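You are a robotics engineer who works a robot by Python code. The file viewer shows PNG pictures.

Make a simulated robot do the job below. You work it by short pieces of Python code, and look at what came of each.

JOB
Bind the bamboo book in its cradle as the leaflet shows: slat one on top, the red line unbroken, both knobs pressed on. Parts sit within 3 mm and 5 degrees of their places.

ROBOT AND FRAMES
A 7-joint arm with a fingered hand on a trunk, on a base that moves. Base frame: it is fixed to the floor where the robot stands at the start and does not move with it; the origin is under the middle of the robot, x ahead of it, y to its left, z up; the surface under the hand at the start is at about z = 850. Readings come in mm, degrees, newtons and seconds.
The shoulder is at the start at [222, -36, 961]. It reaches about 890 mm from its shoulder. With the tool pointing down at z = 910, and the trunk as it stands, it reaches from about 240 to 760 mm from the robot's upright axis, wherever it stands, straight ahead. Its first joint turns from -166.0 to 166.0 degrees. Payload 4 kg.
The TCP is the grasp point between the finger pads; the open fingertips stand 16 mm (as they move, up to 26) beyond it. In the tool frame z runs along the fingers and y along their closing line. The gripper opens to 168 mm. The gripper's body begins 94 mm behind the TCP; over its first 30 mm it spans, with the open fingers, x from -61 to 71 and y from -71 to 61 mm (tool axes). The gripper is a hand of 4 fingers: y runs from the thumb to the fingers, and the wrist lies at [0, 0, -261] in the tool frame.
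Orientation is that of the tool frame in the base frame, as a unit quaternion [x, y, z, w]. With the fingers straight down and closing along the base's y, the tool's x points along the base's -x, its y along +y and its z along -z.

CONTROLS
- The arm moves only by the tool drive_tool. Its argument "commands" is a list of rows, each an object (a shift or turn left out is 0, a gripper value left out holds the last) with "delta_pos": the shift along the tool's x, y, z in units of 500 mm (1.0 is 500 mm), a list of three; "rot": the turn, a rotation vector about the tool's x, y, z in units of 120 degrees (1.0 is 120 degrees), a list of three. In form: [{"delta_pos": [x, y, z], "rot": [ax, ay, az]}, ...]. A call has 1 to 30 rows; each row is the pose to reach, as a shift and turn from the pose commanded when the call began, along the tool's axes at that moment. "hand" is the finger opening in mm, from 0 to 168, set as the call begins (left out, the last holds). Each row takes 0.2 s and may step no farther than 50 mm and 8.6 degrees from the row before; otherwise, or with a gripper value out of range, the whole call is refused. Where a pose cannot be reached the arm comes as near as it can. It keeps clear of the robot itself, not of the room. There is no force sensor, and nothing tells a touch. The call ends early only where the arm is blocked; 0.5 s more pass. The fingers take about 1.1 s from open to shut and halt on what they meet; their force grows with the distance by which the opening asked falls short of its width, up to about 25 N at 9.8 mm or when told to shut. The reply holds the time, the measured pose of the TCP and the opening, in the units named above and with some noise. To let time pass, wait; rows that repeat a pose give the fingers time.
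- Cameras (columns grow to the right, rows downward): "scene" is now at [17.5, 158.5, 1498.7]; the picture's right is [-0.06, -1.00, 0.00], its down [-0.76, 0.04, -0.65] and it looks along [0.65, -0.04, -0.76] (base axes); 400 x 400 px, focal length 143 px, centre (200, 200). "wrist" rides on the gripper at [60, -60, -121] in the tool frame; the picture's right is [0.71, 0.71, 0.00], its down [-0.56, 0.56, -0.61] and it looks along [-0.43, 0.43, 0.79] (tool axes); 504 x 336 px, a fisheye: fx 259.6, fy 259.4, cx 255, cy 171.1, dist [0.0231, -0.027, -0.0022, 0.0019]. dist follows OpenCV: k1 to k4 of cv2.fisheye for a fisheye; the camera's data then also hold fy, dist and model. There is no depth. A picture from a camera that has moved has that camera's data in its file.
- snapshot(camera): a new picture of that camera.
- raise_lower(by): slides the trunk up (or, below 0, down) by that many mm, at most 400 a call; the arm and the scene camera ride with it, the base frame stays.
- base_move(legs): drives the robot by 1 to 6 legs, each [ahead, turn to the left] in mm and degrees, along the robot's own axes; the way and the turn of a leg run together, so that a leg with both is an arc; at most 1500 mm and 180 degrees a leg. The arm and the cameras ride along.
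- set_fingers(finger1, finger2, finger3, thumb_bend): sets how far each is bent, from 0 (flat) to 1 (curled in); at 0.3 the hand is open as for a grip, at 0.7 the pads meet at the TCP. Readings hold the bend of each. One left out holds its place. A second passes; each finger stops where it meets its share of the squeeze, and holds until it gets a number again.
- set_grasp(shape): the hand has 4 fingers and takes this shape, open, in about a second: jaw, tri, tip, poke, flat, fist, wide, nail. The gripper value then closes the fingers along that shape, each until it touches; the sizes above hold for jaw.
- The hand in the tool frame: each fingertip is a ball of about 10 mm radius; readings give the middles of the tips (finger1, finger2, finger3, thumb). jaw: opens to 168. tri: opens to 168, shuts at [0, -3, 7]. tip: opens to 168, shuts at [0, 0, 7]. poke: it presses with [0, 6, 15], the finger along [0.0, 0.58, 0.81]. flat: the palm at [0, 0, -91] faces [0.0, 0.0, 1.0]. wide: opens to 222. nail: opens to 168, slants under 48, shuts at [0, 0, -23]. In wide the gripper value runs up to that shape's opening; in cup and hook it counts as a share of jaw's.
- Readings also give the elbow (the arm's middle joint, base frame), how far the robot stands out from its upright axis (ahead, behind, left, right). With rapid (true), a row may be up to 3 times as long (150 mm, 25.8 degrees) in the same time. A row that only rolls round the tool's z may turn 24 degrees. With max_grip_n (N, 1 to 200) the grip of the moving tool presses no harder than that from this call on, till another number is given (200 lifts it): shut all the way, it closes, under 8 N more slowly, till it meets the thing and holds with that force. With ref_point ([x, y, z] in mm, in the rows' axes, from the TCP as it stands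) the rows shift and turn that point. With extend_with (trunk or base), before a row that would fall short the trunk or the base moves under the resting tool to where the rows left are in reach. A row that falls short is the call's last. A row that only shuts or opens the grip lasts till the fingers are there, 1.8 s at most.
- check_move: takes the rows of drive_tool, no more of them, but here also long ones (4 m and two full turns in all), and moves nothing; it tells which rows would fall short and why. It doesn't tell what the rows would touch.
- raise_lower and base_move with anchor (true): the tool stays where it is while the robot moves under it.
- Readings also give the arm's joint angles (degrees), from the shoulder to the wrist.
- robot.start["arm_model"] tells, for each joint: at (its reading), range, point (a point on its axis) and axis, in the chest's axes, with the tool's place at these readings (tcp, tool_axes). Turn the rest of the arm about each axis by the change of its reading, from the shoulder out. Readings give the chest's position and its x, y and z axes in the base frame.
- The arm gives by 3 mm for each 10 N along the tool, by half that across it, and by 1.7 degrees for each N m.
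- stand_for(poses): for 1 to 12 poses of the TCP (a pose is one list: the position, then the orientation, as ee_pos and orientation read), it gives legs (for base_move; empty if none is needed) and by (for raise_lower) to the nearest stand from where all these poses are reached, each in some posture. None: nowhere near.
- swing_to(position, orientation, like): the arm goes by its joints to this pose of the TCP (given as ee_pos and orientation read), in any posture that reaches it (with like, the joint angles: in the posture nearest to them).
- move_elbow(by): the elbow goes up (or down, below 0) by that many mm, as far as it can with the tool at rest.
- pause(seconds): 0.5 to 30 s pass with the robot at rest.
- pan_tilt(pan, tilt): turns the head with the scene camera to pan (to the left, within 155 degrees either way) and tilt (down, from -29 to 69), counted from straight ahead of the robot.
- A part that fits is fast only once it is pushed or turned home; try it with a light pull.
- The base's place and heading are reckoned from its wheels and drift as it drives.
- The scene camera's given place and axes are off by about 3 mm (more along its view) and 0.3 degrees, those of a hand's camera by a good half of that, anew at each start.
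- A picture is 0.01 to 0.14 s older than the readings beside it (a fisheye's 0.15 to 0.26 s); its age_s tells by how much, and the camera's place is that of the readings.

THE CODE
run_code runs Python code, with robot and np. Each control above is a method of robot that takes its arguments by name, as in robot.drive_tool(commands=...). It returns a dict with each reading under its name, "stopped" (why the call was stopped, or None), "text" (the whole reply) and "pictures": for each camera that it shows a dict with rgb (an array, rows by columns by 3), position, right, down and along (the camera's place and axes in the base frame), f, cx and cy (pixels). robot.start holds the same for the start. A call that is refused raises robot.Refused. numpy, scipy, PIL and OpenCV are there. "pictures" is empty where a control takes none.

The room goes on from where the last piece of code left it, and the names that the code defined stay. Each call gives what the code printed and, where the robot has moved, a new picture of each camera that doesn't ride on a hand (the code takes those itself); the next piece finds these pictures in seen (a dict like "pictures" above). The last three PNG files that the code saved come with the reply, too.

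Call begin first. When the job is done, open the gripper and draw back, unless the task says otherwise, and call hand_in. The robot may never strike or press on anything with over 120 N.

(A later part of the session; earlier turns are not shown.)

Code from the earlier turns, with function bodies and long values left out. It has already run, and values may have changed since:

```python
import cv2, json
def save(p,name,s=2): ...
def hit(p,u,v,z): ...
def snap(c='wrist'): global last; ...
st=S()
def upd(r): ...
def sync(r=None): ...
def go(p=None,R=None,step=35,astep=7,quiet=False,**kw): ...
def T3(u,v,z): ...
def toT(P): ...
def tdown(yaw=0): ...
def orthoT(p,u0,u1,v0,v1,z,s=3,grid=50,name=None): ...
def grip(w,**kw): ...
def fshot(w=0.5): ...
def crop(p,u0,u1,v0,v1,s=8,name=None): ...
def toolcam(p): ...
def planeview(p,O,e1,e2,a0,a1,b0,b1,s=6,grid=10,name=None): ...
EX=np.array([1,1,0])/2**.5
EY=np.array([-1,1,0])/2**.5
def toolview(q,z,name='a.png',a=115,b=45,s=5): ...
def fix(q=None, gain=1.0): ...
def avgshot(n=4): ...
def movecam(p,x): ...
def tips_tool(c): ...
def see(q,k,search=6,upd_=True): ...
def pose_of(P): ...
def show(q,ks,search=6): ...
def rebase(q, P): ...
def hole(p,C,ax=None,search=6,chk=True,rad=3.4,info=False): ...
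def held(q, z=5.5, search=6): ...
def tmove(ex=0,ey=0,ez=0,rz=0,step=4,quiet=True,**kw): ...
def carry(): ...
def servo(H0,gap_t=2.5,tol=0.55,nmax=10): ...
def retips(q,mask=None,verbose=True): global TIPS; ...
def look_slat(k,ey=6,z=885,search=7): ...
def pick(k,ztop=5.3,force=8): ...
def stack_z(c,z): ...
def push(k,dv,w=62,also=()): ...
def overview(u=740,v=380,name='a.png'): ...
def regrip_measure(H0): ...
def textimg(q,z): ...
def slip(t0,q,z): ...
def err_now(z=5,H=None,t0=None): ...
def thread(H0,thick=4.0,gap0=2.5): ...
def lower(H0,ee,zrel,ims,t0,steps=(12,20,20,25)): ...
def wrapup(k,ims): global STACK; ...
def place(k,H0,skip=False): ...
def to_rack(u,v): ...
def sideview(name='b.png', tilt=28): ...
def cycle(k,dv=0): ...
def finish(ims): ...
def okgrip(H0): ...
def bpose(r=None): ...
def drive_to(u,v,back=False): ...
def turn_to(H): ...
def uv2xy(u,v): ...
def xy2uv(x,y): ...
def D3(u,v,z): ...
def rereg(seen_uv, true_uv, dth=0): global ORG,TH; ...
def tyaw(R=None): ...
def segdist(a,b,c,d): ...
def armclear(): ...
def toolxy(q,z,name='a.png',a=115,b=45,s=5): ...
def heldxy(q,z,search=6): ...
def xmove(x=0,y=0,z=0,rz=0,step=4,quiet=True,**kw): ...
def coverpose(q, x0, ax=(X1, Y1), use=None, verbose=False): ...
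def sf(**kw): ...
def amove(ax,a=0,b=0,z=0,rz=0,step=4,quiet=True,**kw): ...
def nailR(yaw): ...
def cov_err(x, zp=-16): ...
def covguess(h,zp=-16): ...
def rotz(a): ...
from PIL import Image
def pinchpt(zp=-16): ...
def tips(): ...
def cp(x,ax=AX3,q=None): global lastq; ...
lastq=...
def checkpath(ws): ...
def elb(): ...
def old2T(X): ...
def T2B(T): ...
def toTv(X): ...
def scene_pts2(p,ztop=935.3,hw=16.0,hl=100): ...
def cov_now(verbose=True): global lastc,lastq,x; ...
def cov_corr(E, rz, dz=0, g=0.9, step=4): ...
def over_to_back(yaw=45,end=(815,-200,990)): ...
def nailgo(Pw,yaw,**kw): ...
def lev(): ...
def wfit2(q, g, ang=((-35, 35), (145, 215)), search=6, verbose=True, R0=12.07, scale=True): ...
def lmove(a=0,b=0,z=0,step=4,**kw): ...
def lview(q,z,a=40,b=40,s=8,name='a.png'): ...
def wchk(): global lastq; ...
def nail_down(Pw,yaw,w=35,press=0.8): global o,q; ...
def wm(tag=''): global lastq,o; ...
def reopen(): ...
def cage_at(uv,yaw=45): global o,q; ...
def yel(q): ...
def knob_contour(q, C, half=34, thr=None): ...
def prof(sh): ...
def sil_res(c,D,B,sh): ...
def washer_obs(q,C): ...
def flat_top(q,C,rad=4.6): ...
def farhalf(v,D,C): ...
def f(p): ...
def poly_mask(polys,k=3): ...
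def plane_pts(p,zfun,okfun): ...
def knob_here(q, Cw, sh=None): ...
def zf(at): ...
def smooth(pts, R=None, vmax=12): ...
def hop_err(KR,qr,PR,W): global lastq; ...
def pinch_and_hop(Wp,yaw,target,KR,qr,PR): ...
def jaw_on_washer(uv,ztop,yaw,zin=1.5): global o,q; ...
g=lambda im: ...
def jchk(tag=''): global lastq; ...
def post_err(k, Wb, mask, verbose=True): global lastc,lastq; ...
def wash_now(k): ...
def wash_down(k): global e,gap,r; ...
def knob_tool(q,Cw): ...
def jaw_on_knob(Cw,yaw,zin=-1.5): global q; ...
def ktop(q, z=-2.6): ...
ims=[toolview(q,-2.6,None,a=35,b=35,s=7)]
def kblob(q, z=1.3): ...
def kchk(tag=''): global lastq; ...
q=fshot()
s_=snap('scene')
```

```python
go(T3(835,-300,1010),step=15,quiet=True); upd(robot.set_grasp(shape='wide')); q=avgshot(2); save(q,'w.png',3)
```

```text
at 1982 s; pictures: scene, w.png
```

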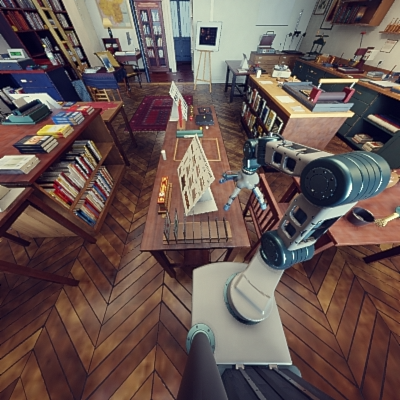

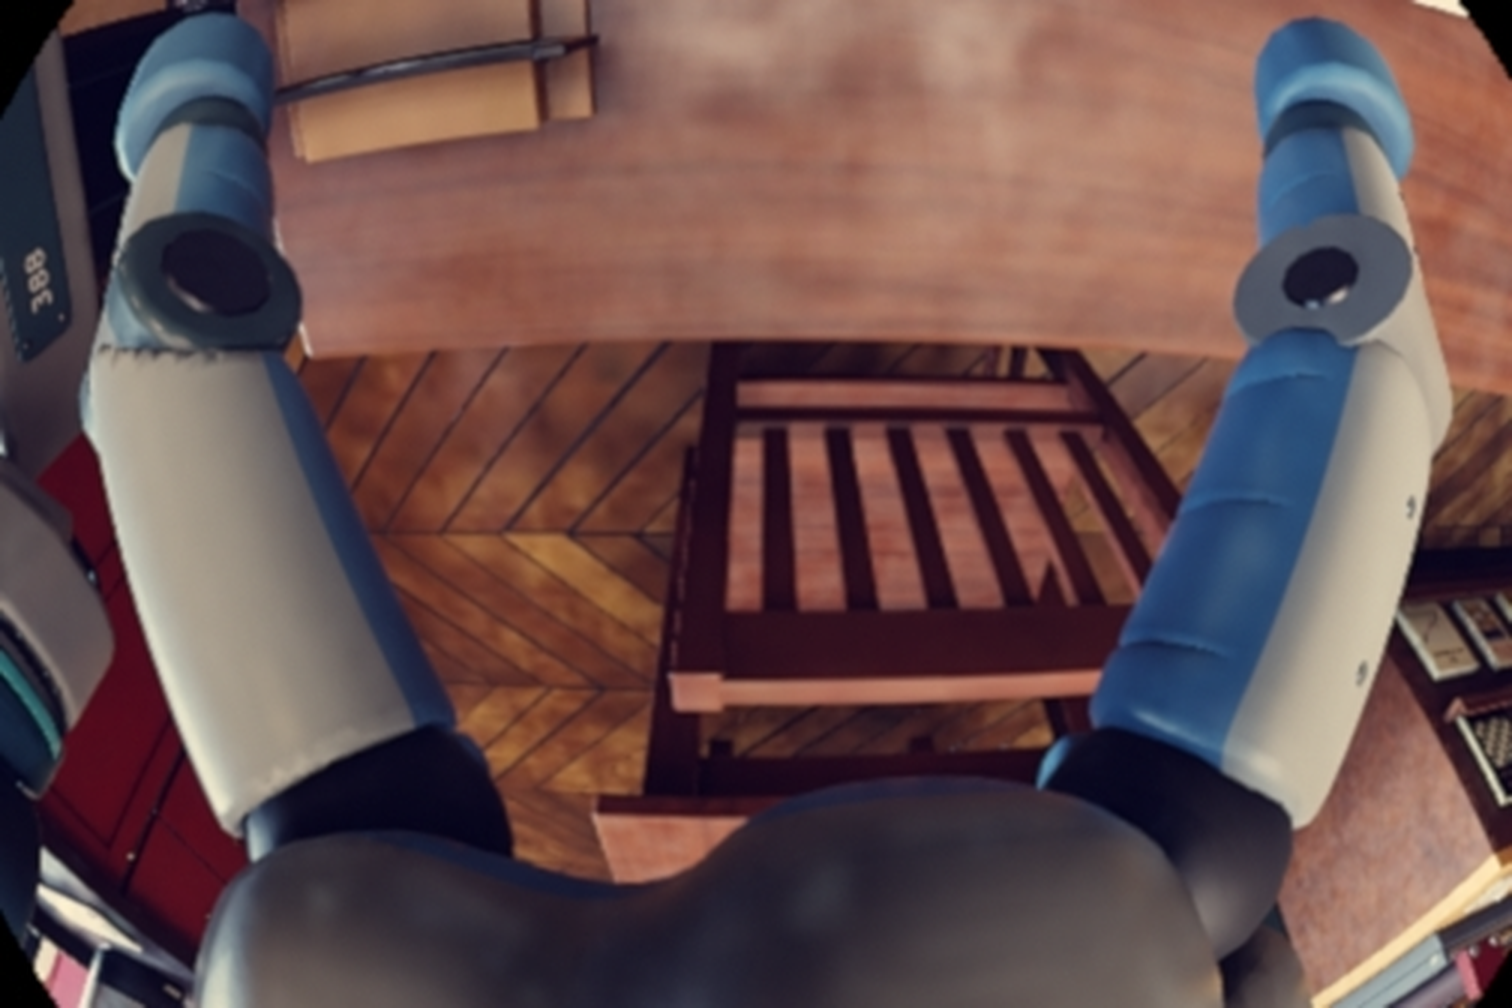

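```python
def sceneavg(n=6):
    s=snap('scene'); s=dict(s); s['rgbf']=np.mean([s['rgb']]+[snap('scene')['rgb'] for _ in range(n-1)],0); s['rgb']=np.round(s['rgbf']).astype(np.uint8); return s
S1=sceneavg(); crop(S1,120,320,110,310,s=6,name='a.png'); save(S1,'b.png',3)
```

```text
at 1982 s; pictures: a.png, b.png
```

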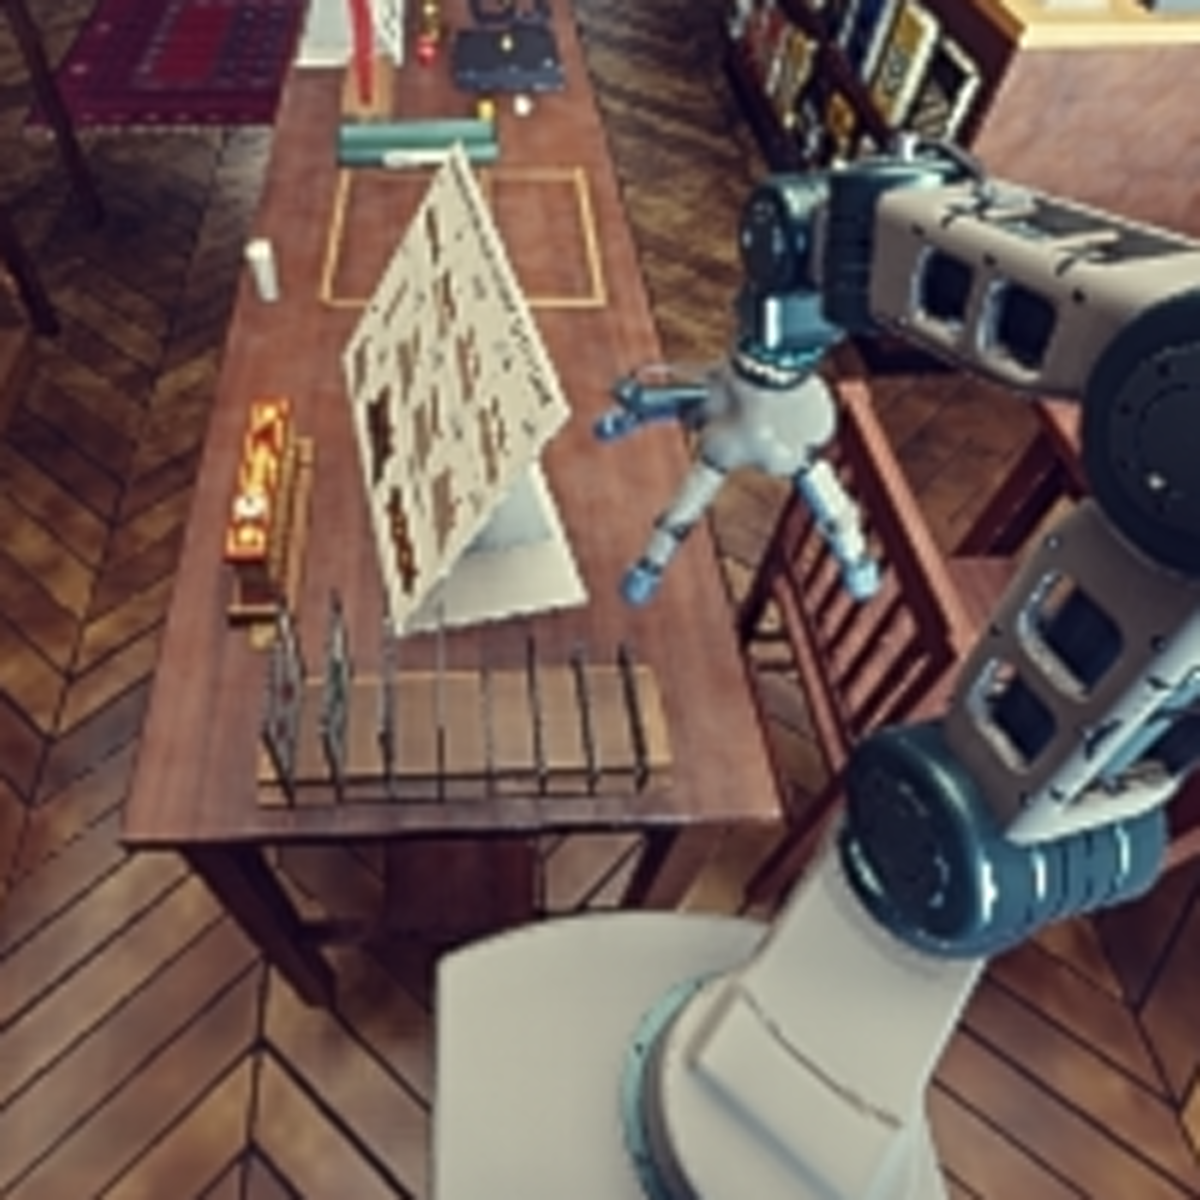

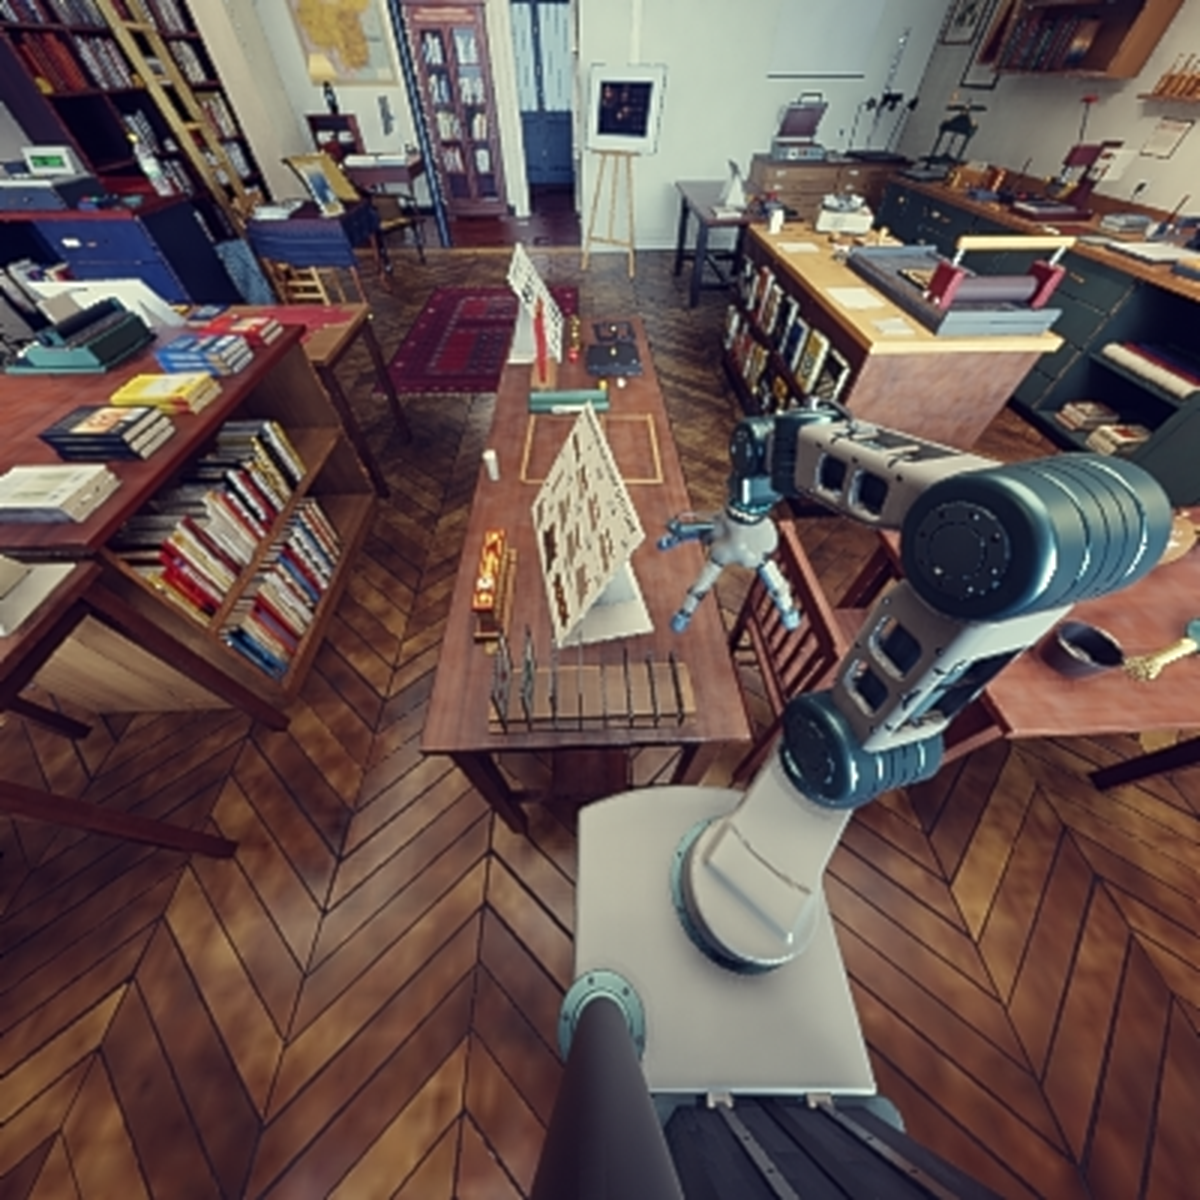

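```python
grip(168) if False else None
go(T3(880,-230,1020),tdown(-45),step=15,quiet=True); go(T3(880,-200,1020),tdown(135),step=15,astep=8,quiet=True) if False else None
print(st.r['joint angles'])
go(T3(880,-200,1020),tdown(45),step=15,astep=8,quiet=True); go(T3(880,-200,1020),tdown(125),step=15,astep=8,quiet=True); print(st.r['joint angles'],armclear())
q=avgshot(3); save(q,'w.png',3)
go(T3(985,-250,1030),tdown(125),step=15,quiet=True); qf1=avgshot(4); save(qf1,'a.png',3)
```

```text
[40.8, -45.2, 11.6, 100.8, 0.3, 67.6, 46.8]
[49.4, -56.0, 21.9, 86.2, 0.1, 71.7, -121.1] 195.0969442733939
at 1992 s; pictures: scene, w.png, a.png
```

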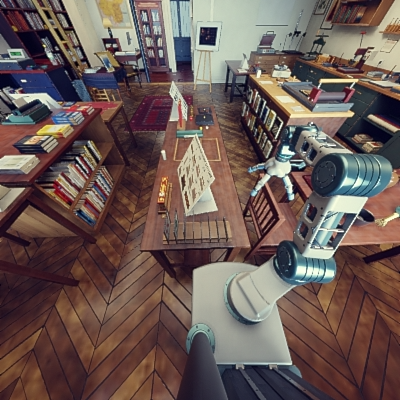

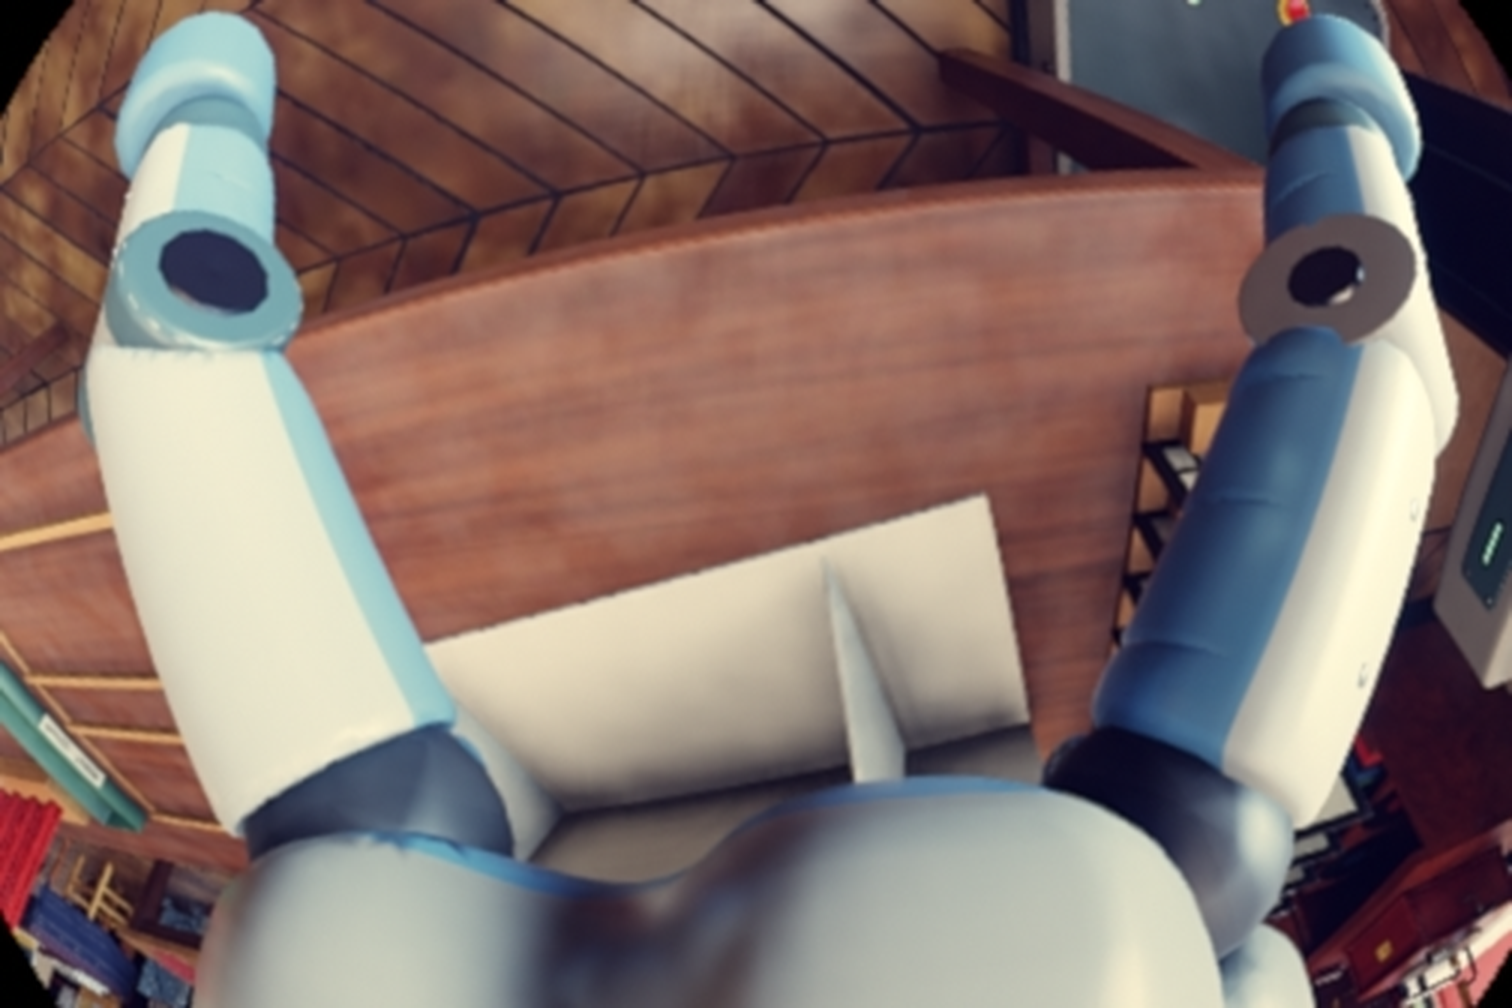

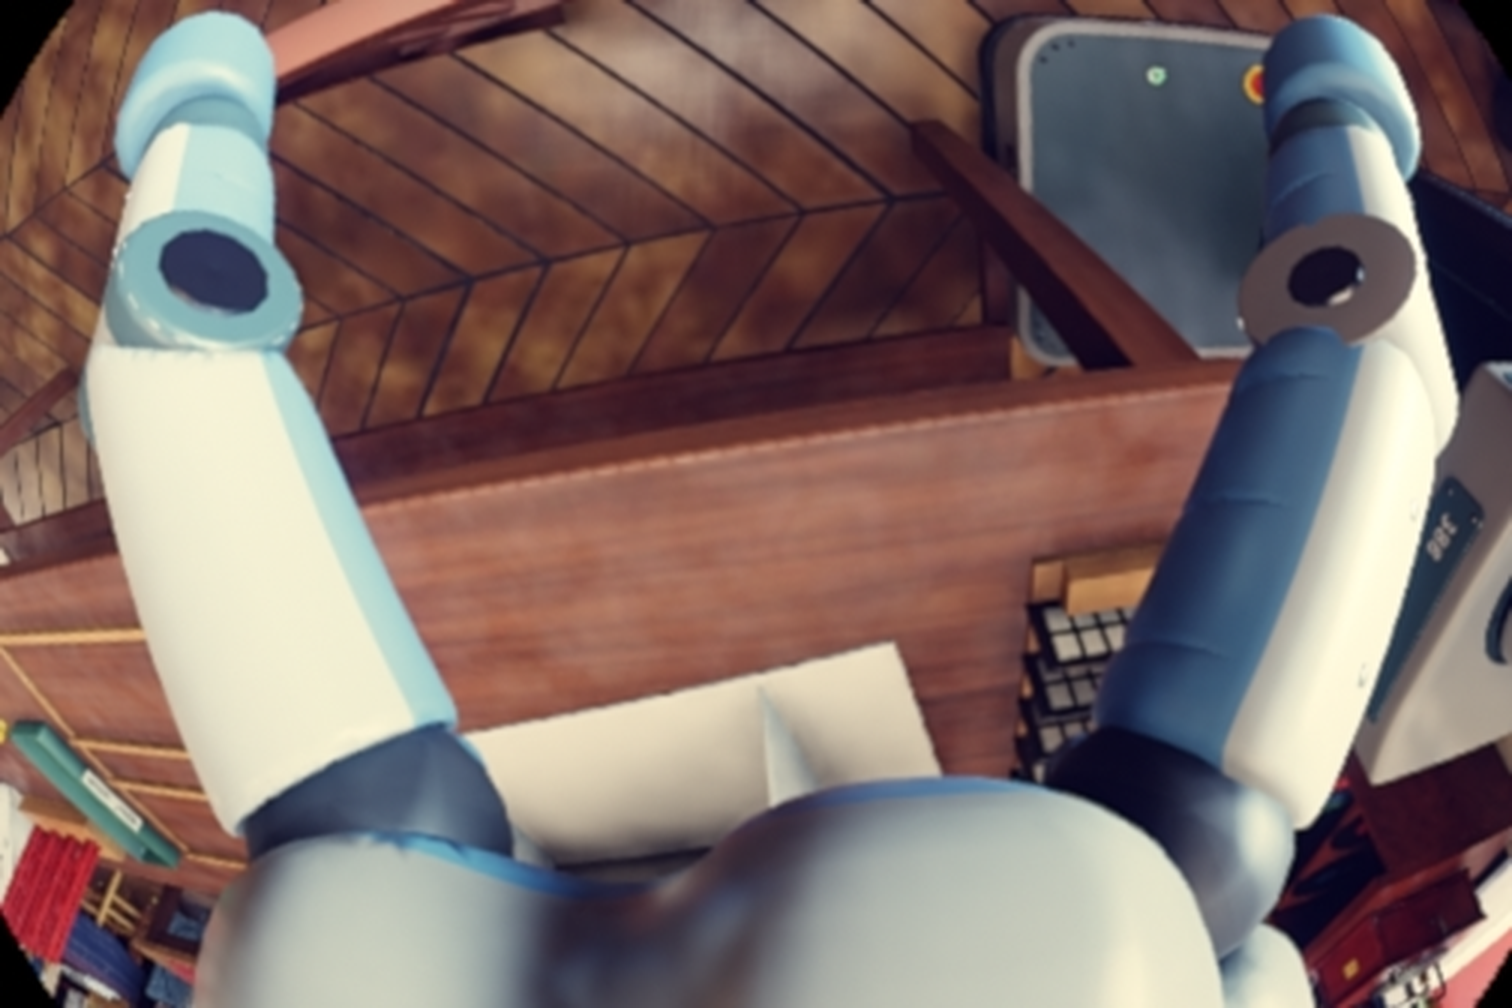

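```python
go(T3(985,-250,1030),tdown(45),step=15,astep=8,quiet=True); qf2=avgshot(4); save(qf2,'w.png',3)
go(T3(985,-250,1030),tdown(-45),step=15,astep=8,quiet=True); qf3=avgshot(4); save(qf3,'a.png',3)
go(T3(985,-250,1030),tdown(-135),step=15,astep=8,quiet=True); qf4=avgshot(4); save(qf4,'b.png',3); print(st.r['joint angles'])
```

```text
[38.4, -25.3, 8.5, 102.5, 0.7, 68.9, 118.6]
at 2001 s; pictures: scene, w.png, a.png, b.png
```

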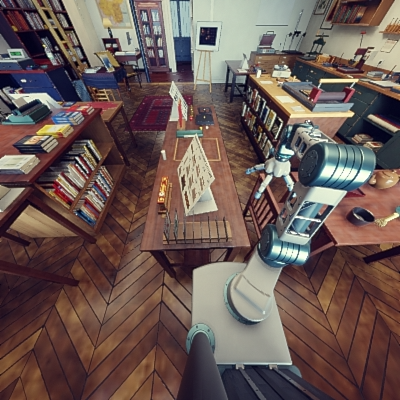

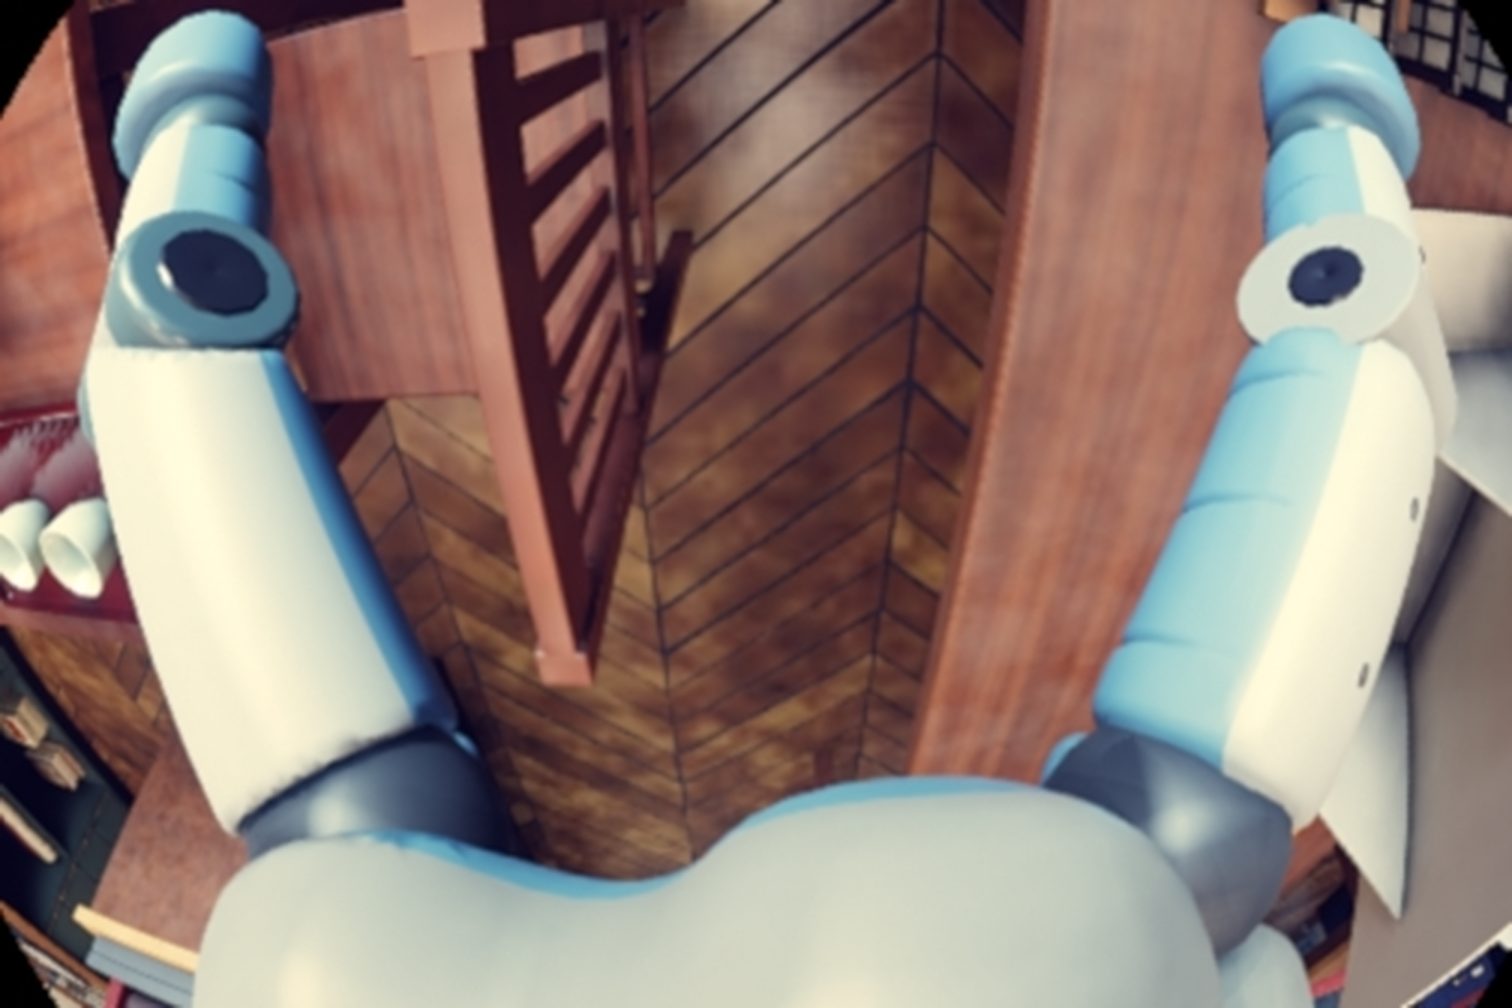

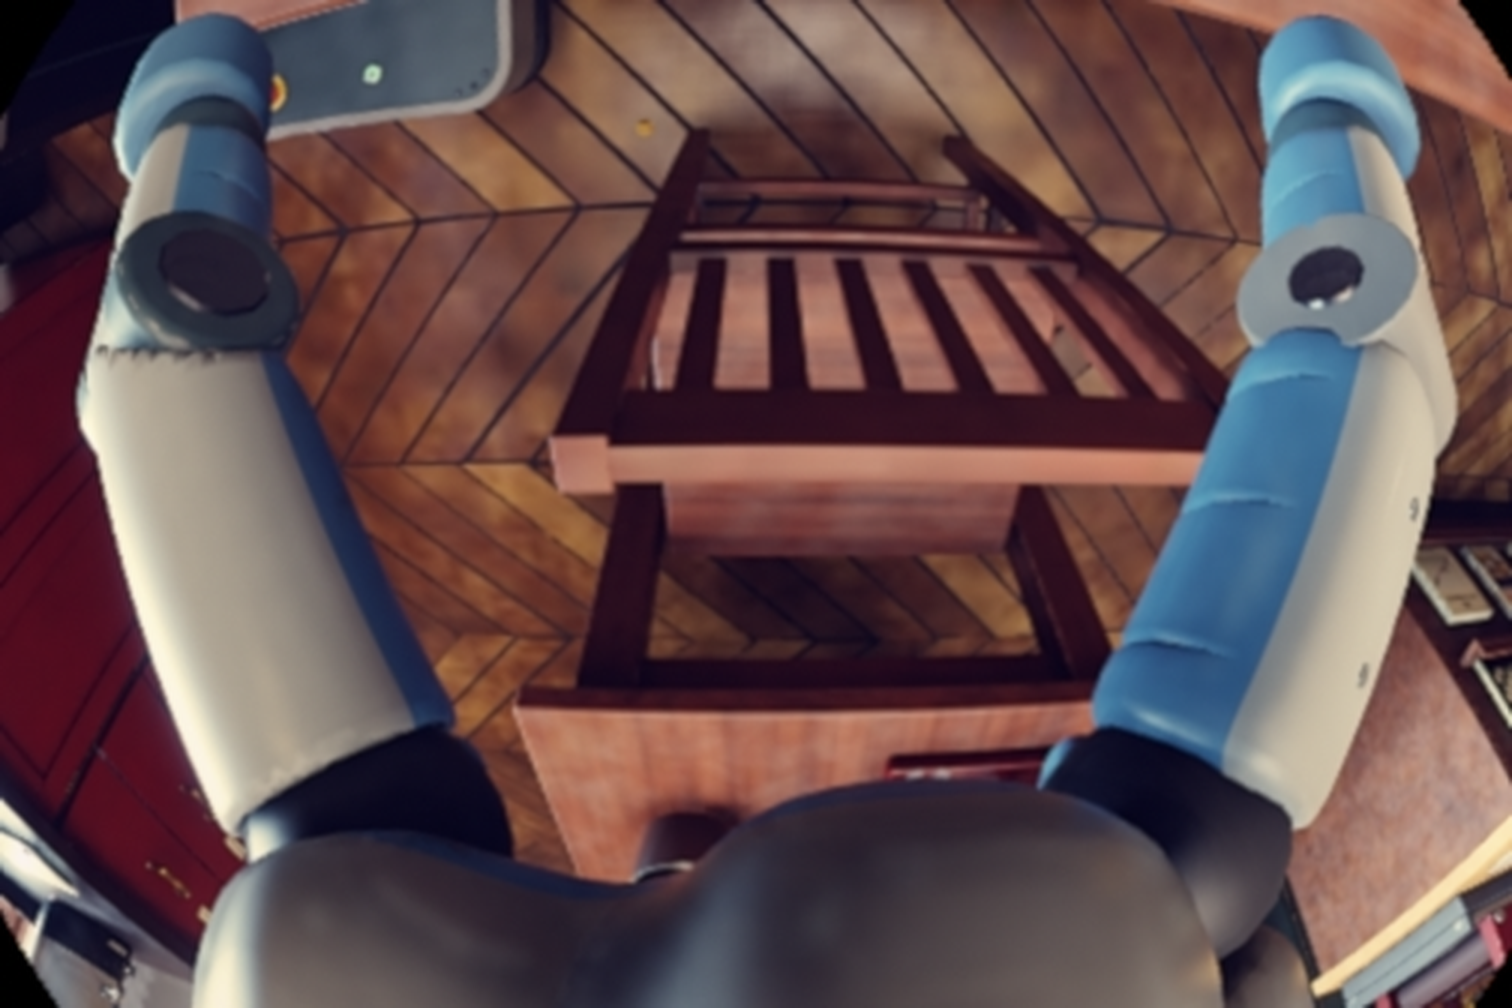

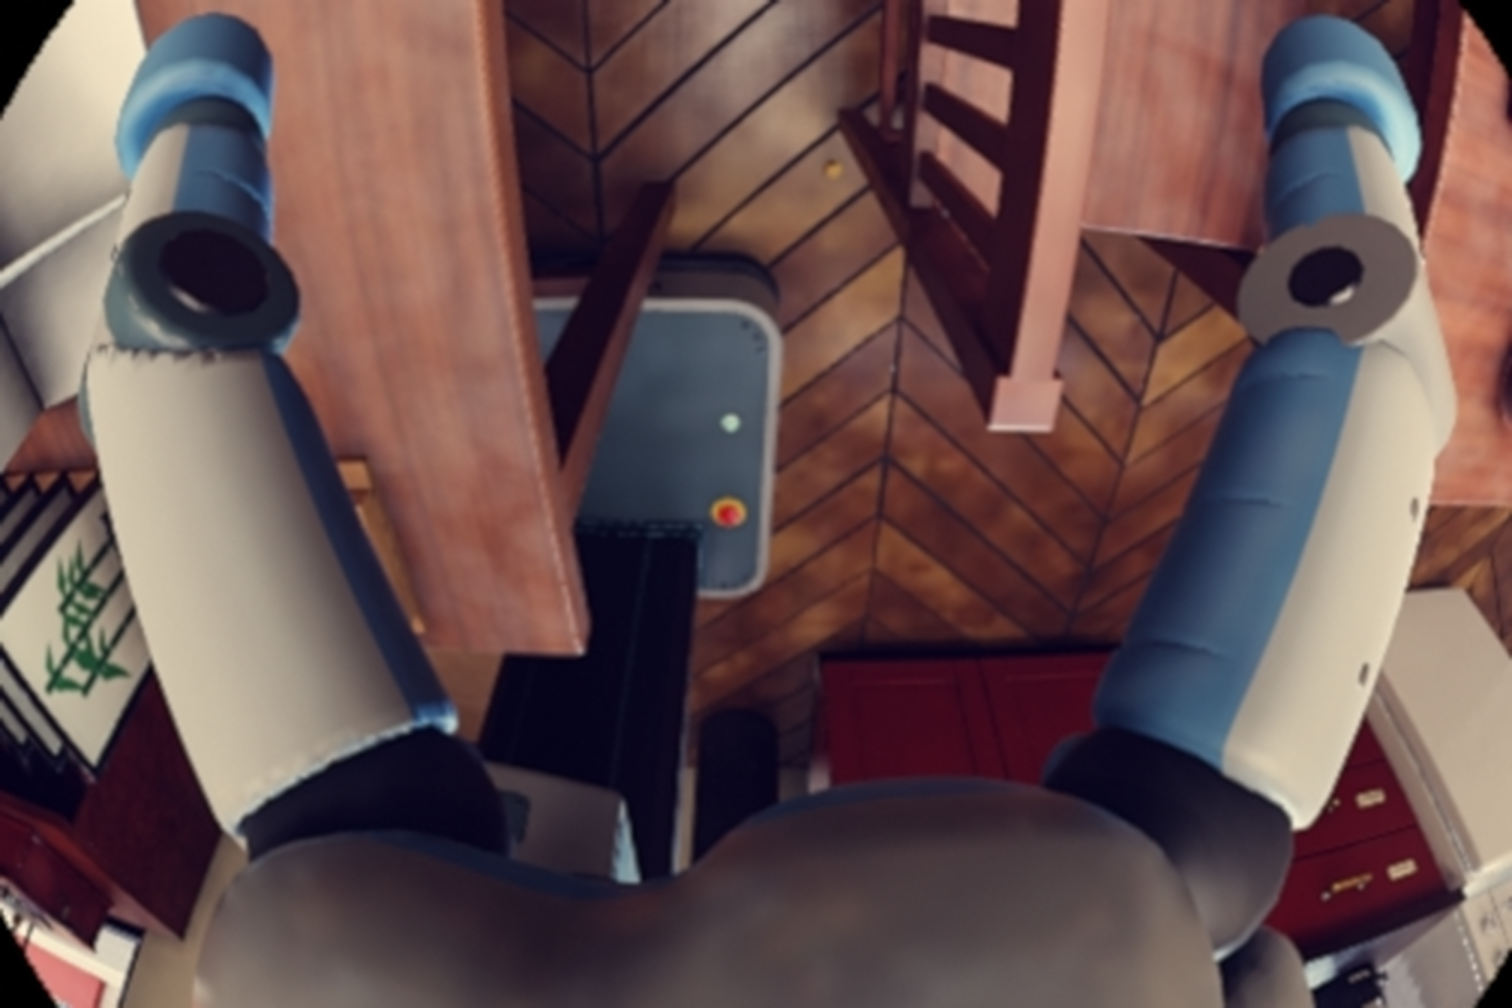

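```python
def H3(q,x,y,z): return toT(hit(q,x/3-.33,y/3-.33,z))
print('knob',H3(qf3,645,127,10),H3(qf4,833,168,10))
print('chair leg R',H3(qf3,698,130,0),H3(qf4,846,112,0),'leg L',H3(qf3,952,138,0),H3(qf2,682,232,0))
print('table leg',H3(qf4,657,185,0),H3(qf1,925,125,0))
print('cabinet',H3(qf4,820,655,0),H3(qf4,1110,650,0))
print('base corner',H3(qf4,775,300,0),H3(qf4,770,320,250),bpose())
print(robot.start['arm_model']); print(st.r['text'])
orthoT(qf4,600,1700,-1350,-200,0,s=1.0,grid=100,name='a.png'); orthoT(qf3,600,1900,-1100,300,0,s=0.9,grid=100,name='b.png')
```

```text
knob [1086.75 -415.79   10.  ] [1091.51 -413.09   10.  ]
chair leg R [1095.31 -340.54   -0.  ] [1107.86 -329.41    0.  ] leg L [1095.38   29.45    0.  ] [1111.07   22.73    0.  ]
table leg [ 833.52 -441.6     0.  ] [ 850.9  -460.74    0.  ]
cabinet [ 1123.29 -1453.09     0.  ] [ 1822.08 -1465.2      0.  ]
base corner [1010.52 -630.67    0.  ] [ 998.85 -556.06  250.  ] (np.float64(782.0), np.float64(-773.0), np.float64(88.1))
{'at': [12.36, -20.75, -15.7, 94.36, -0.01, 101.35, -81.61], 'range': [[-164.0, 164.0], [-135.0, 135.0], [-84.0, 118.0], [2.0, 147.0], [-84.0, 84.0], [-115.0, 115.0], [-172.0, 172.0]], 'point': [[60.0, 0.0, -159.7], [222.1, -35.6, -79.7], [222.1, -35.6, 0.1], [186.1, -40.9, 262.3], [384.3, -11.7, 339.1], [457.0, -0.9, 353.9], [457.0, -0.9, 283.9]], 'axis': [[0.0, 0.0, -1.0], [0.0, 0.0, -1.0], [-0.1459, 0.9893, 0.0], [-0.1459, 0.9893, 0.0], [0.1947, 0.0288, -0.9804], [-0.1461, 0.9893, 0.0], [0.0, 0.0, -1.0]], 'slides': [False, False, False, False, False, False, False], 'tcp': [456.9, -0.9, 93.1], 'tool_axes': [[-1.0, -0.0001, 0.0], [-0.0001, 1.0, 0.0], [0.0, 0.0, -1.0]]}
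t: 2001.4
ee_pos: [941.8, -510.8, 1030.0]
orientation: [0.968, 0.25, 0.003, 0.001]
width: 221.8
shape: wide
bend: [0.08, 0.08, 0.08, 0.05]
fingertips: [[121.2, 0.3, -10.8], [0.1, 121.3, -11.5], [-120.9, -0.3, -11.4], [-0.1, -121.4, -10.6]]
joint angles: [38.4, -25.3, 8.5, 102.5, 0.7, 68.9, 118.6]
elbow: [791.4, -747.4, 1358.3]
trunk travel left (down, up): [-590.0, 0.0]
robot x, y, heading: [599.1, -956.5, 71.6]
stands out: [651.0, 258.0, 267.0, 292.0]
chest position: [593.8, -959.2, 1104.8]
chest axes: [[0.32, 0.9474, 0.0], [-0.9474, 0.32, 0.0], [0.0, 0.0, 1.0]]
head pan, tilt: [0.0, 52.0]
at 2001 s; pictures: a.png, b.png
```

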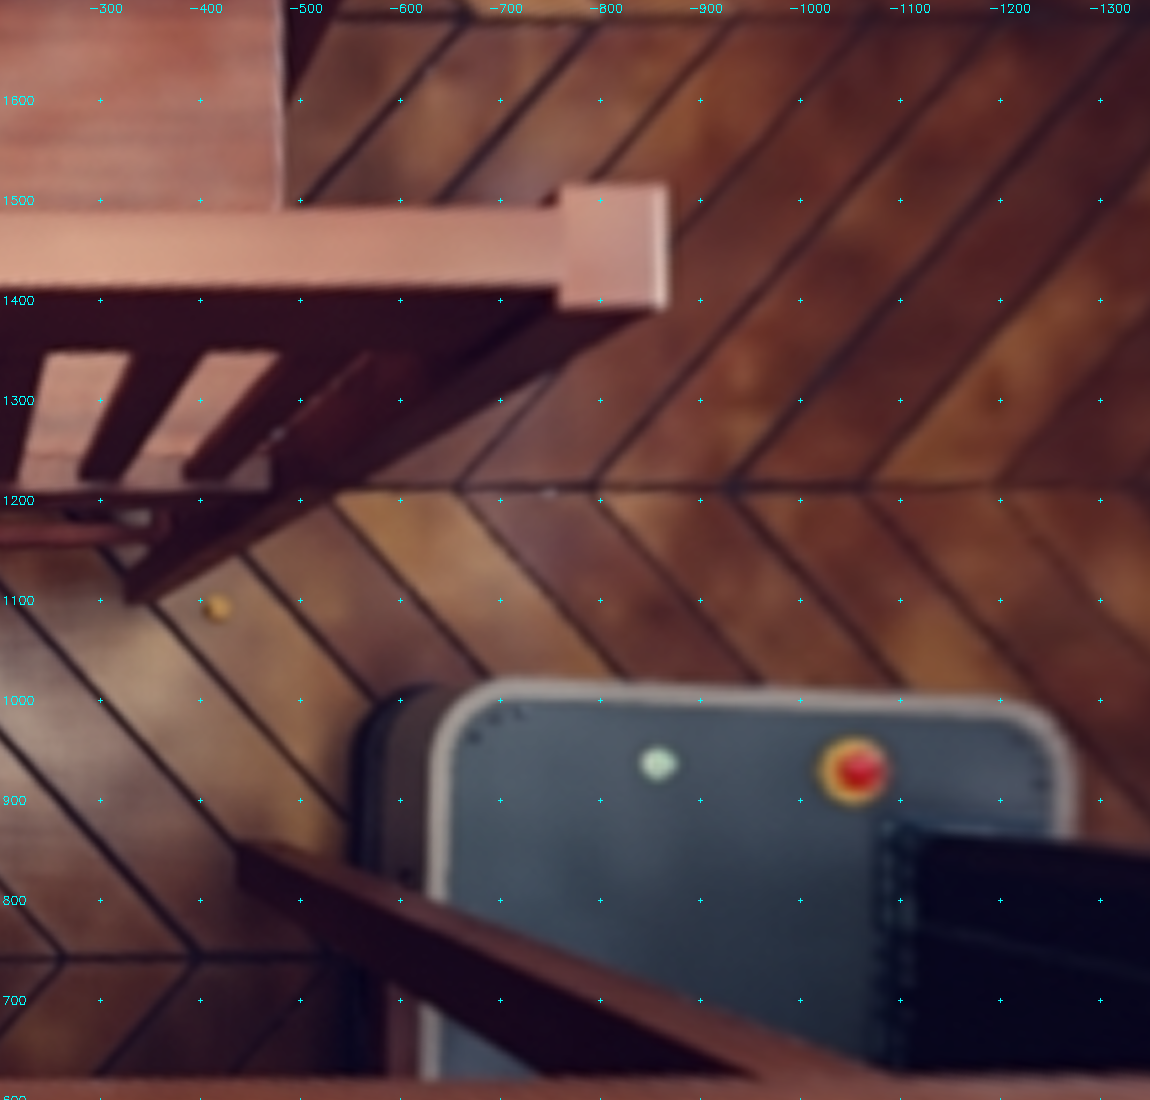

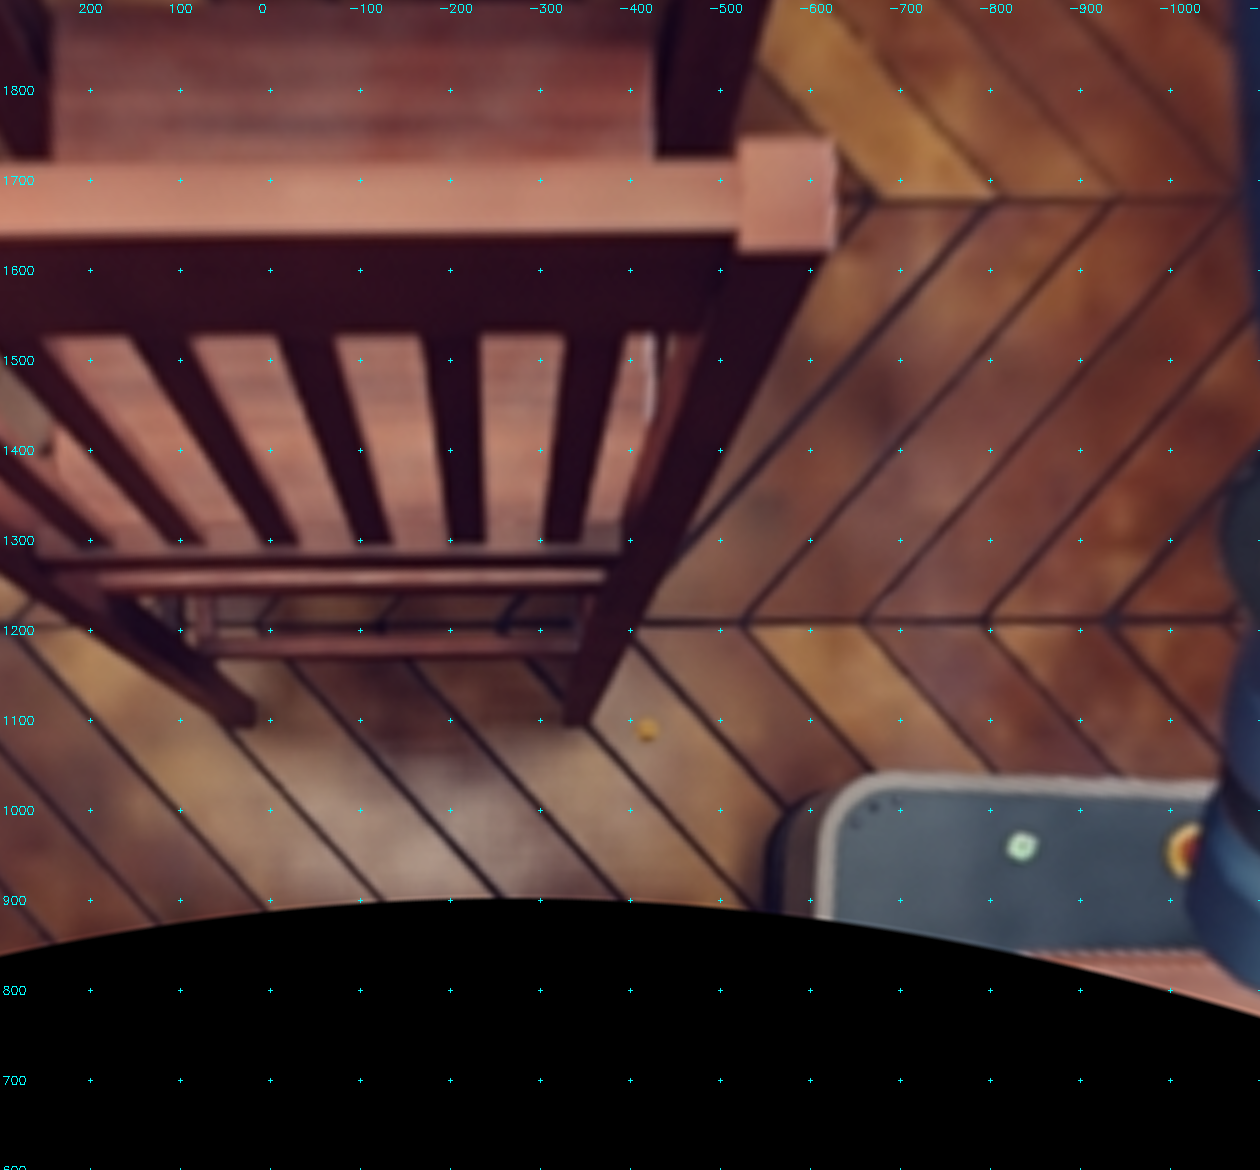

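```python
upd(robot.set_grasp(shape='jaw')); grip(60,max_grip_n=20)
go(T3(900,-330,1120),tdown(-45),step=25,astep=8,quiet=True); go(T3(795,-385,1200),tdown(-45),step=25,quiet=True); print(st.r['joint angles'],st.r['stands out'],armclear())
Ss=[]
for pan,til in((-75,55),(-140,55)):
    upd(robot.pan_tilt(pan=pan,tilt=til)); Ss.append(sceneavg(3))
Image.fromarray(np.hstack([np.array(Image.fromarray(s['rgb']).resize((800,800),Image.LANCZOS)) for s in Ss])).save('w.png')
Image.fromarray(np.hstack([orthoT(s,400,2000,-1700,-200,0,s=0.5,grid=200) for s in Ss])).save('a.png')
```

```text
[32.9, -57.5, -21.2, 98.2, -1.0, 102.8, 68.2] [460.0, 258.0, 267.0, 267.0] 171.4388335699126
at 2013 s; pictures: scene, w.png, a.png
```

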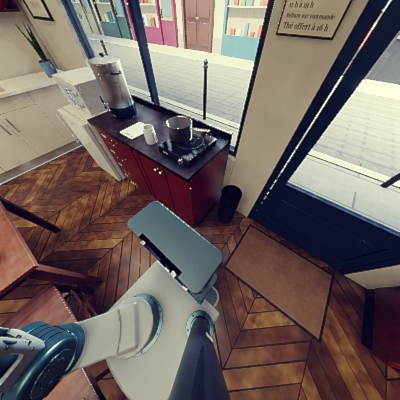

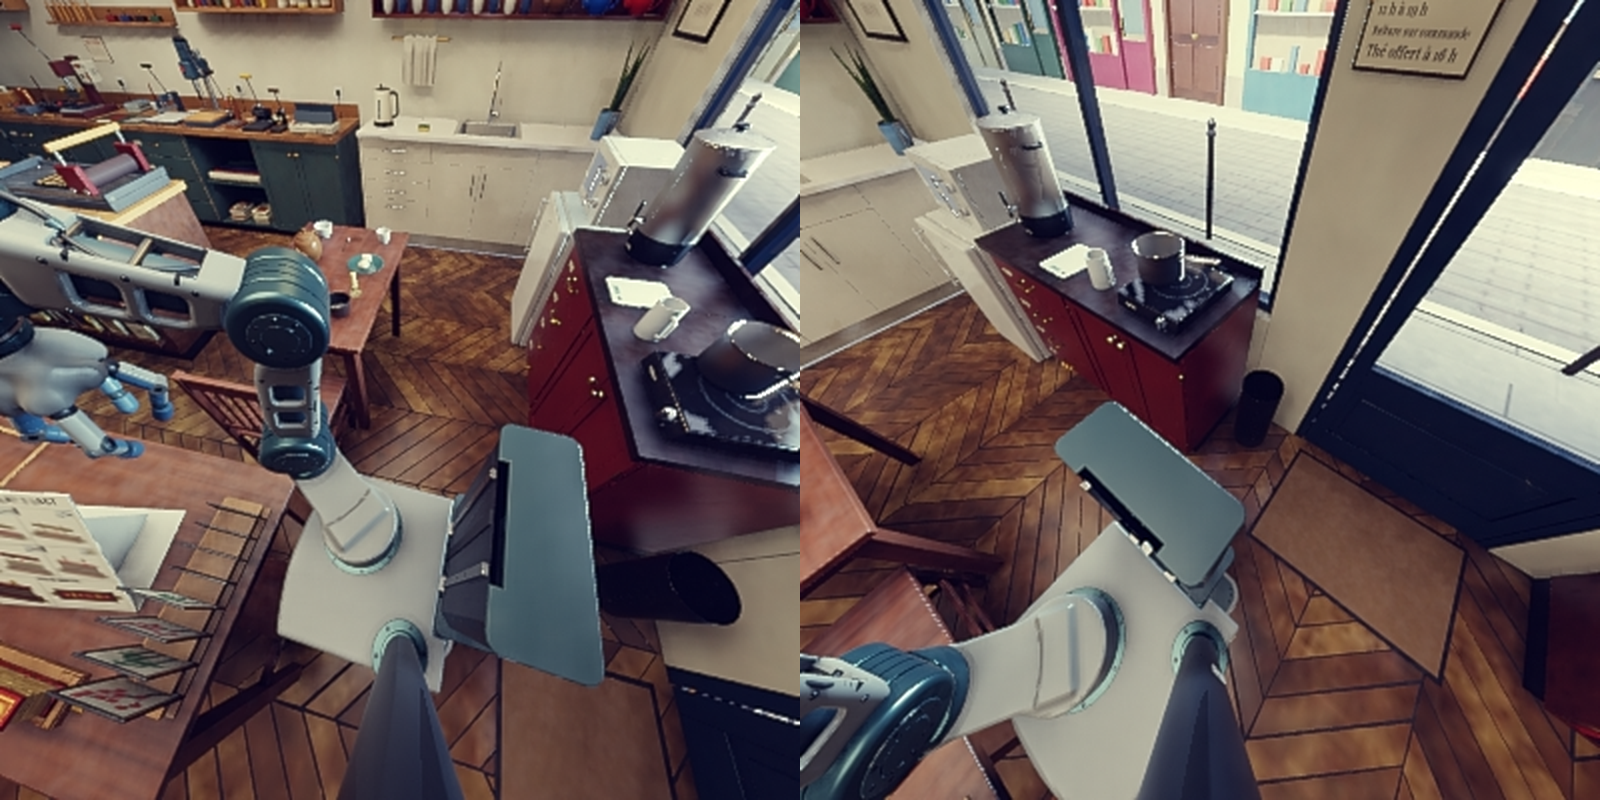

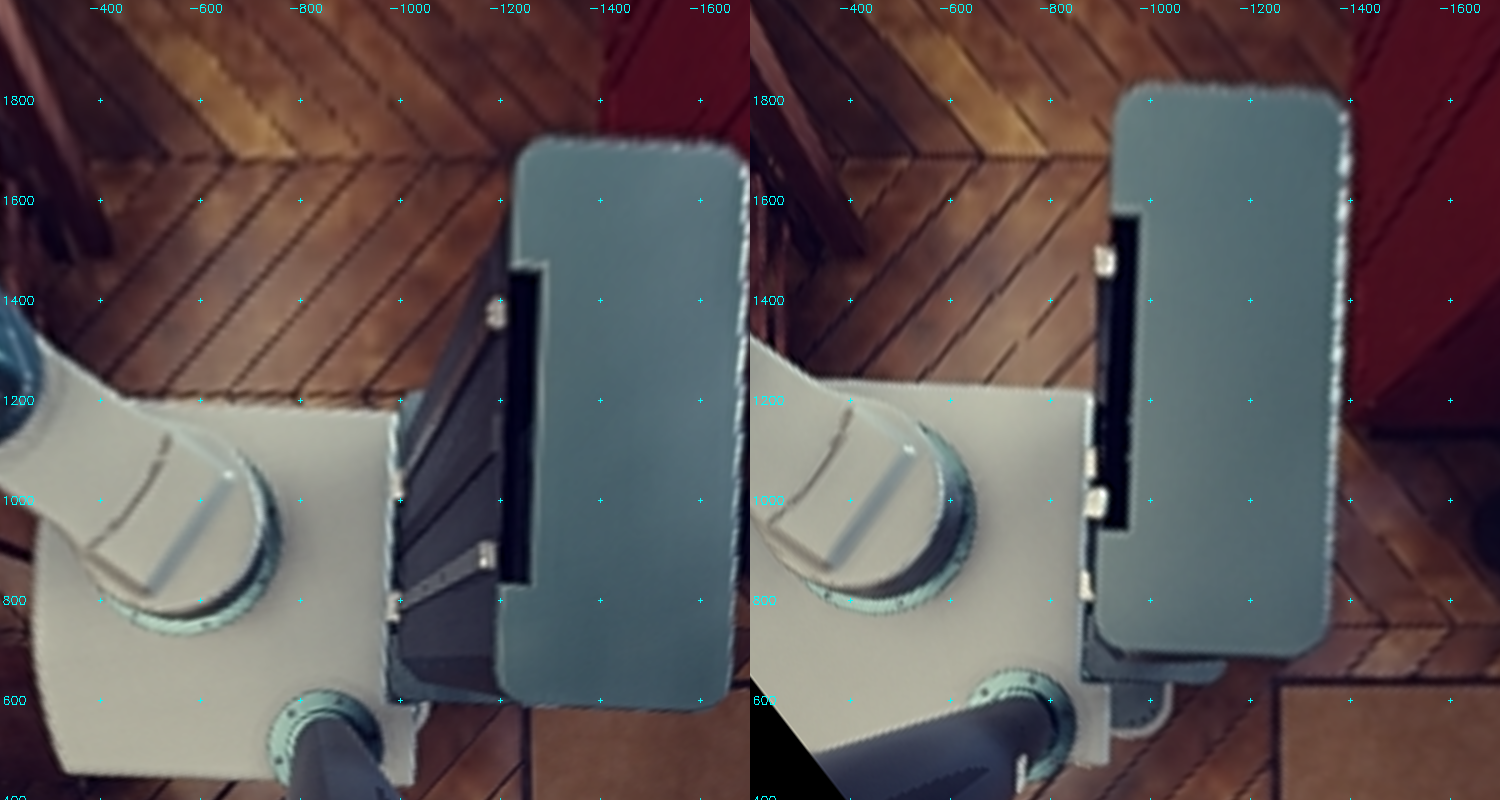

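```python
upd(robot.pan_tilt(pan=0,tilt=55))
r=robot.base_move(legs=[[-165,0]]); sync(r); print(bpose(),r['stopped'])
drive_to(1120,-938); turn_to(93)
S2=sceneavg(4); save(S2,'w.png',3)
```

```text
(np.float64(774.0), np.float64(-944.0), np.float64(87.7)) None
(np.float64(1114.0), np.float64(-916.0), np.float64(5.4)) None
(np.float64(1115.0), np.float64(-911.0), np.float64(90.5)) None
at 2028 s; pictures: scene, w.png
```

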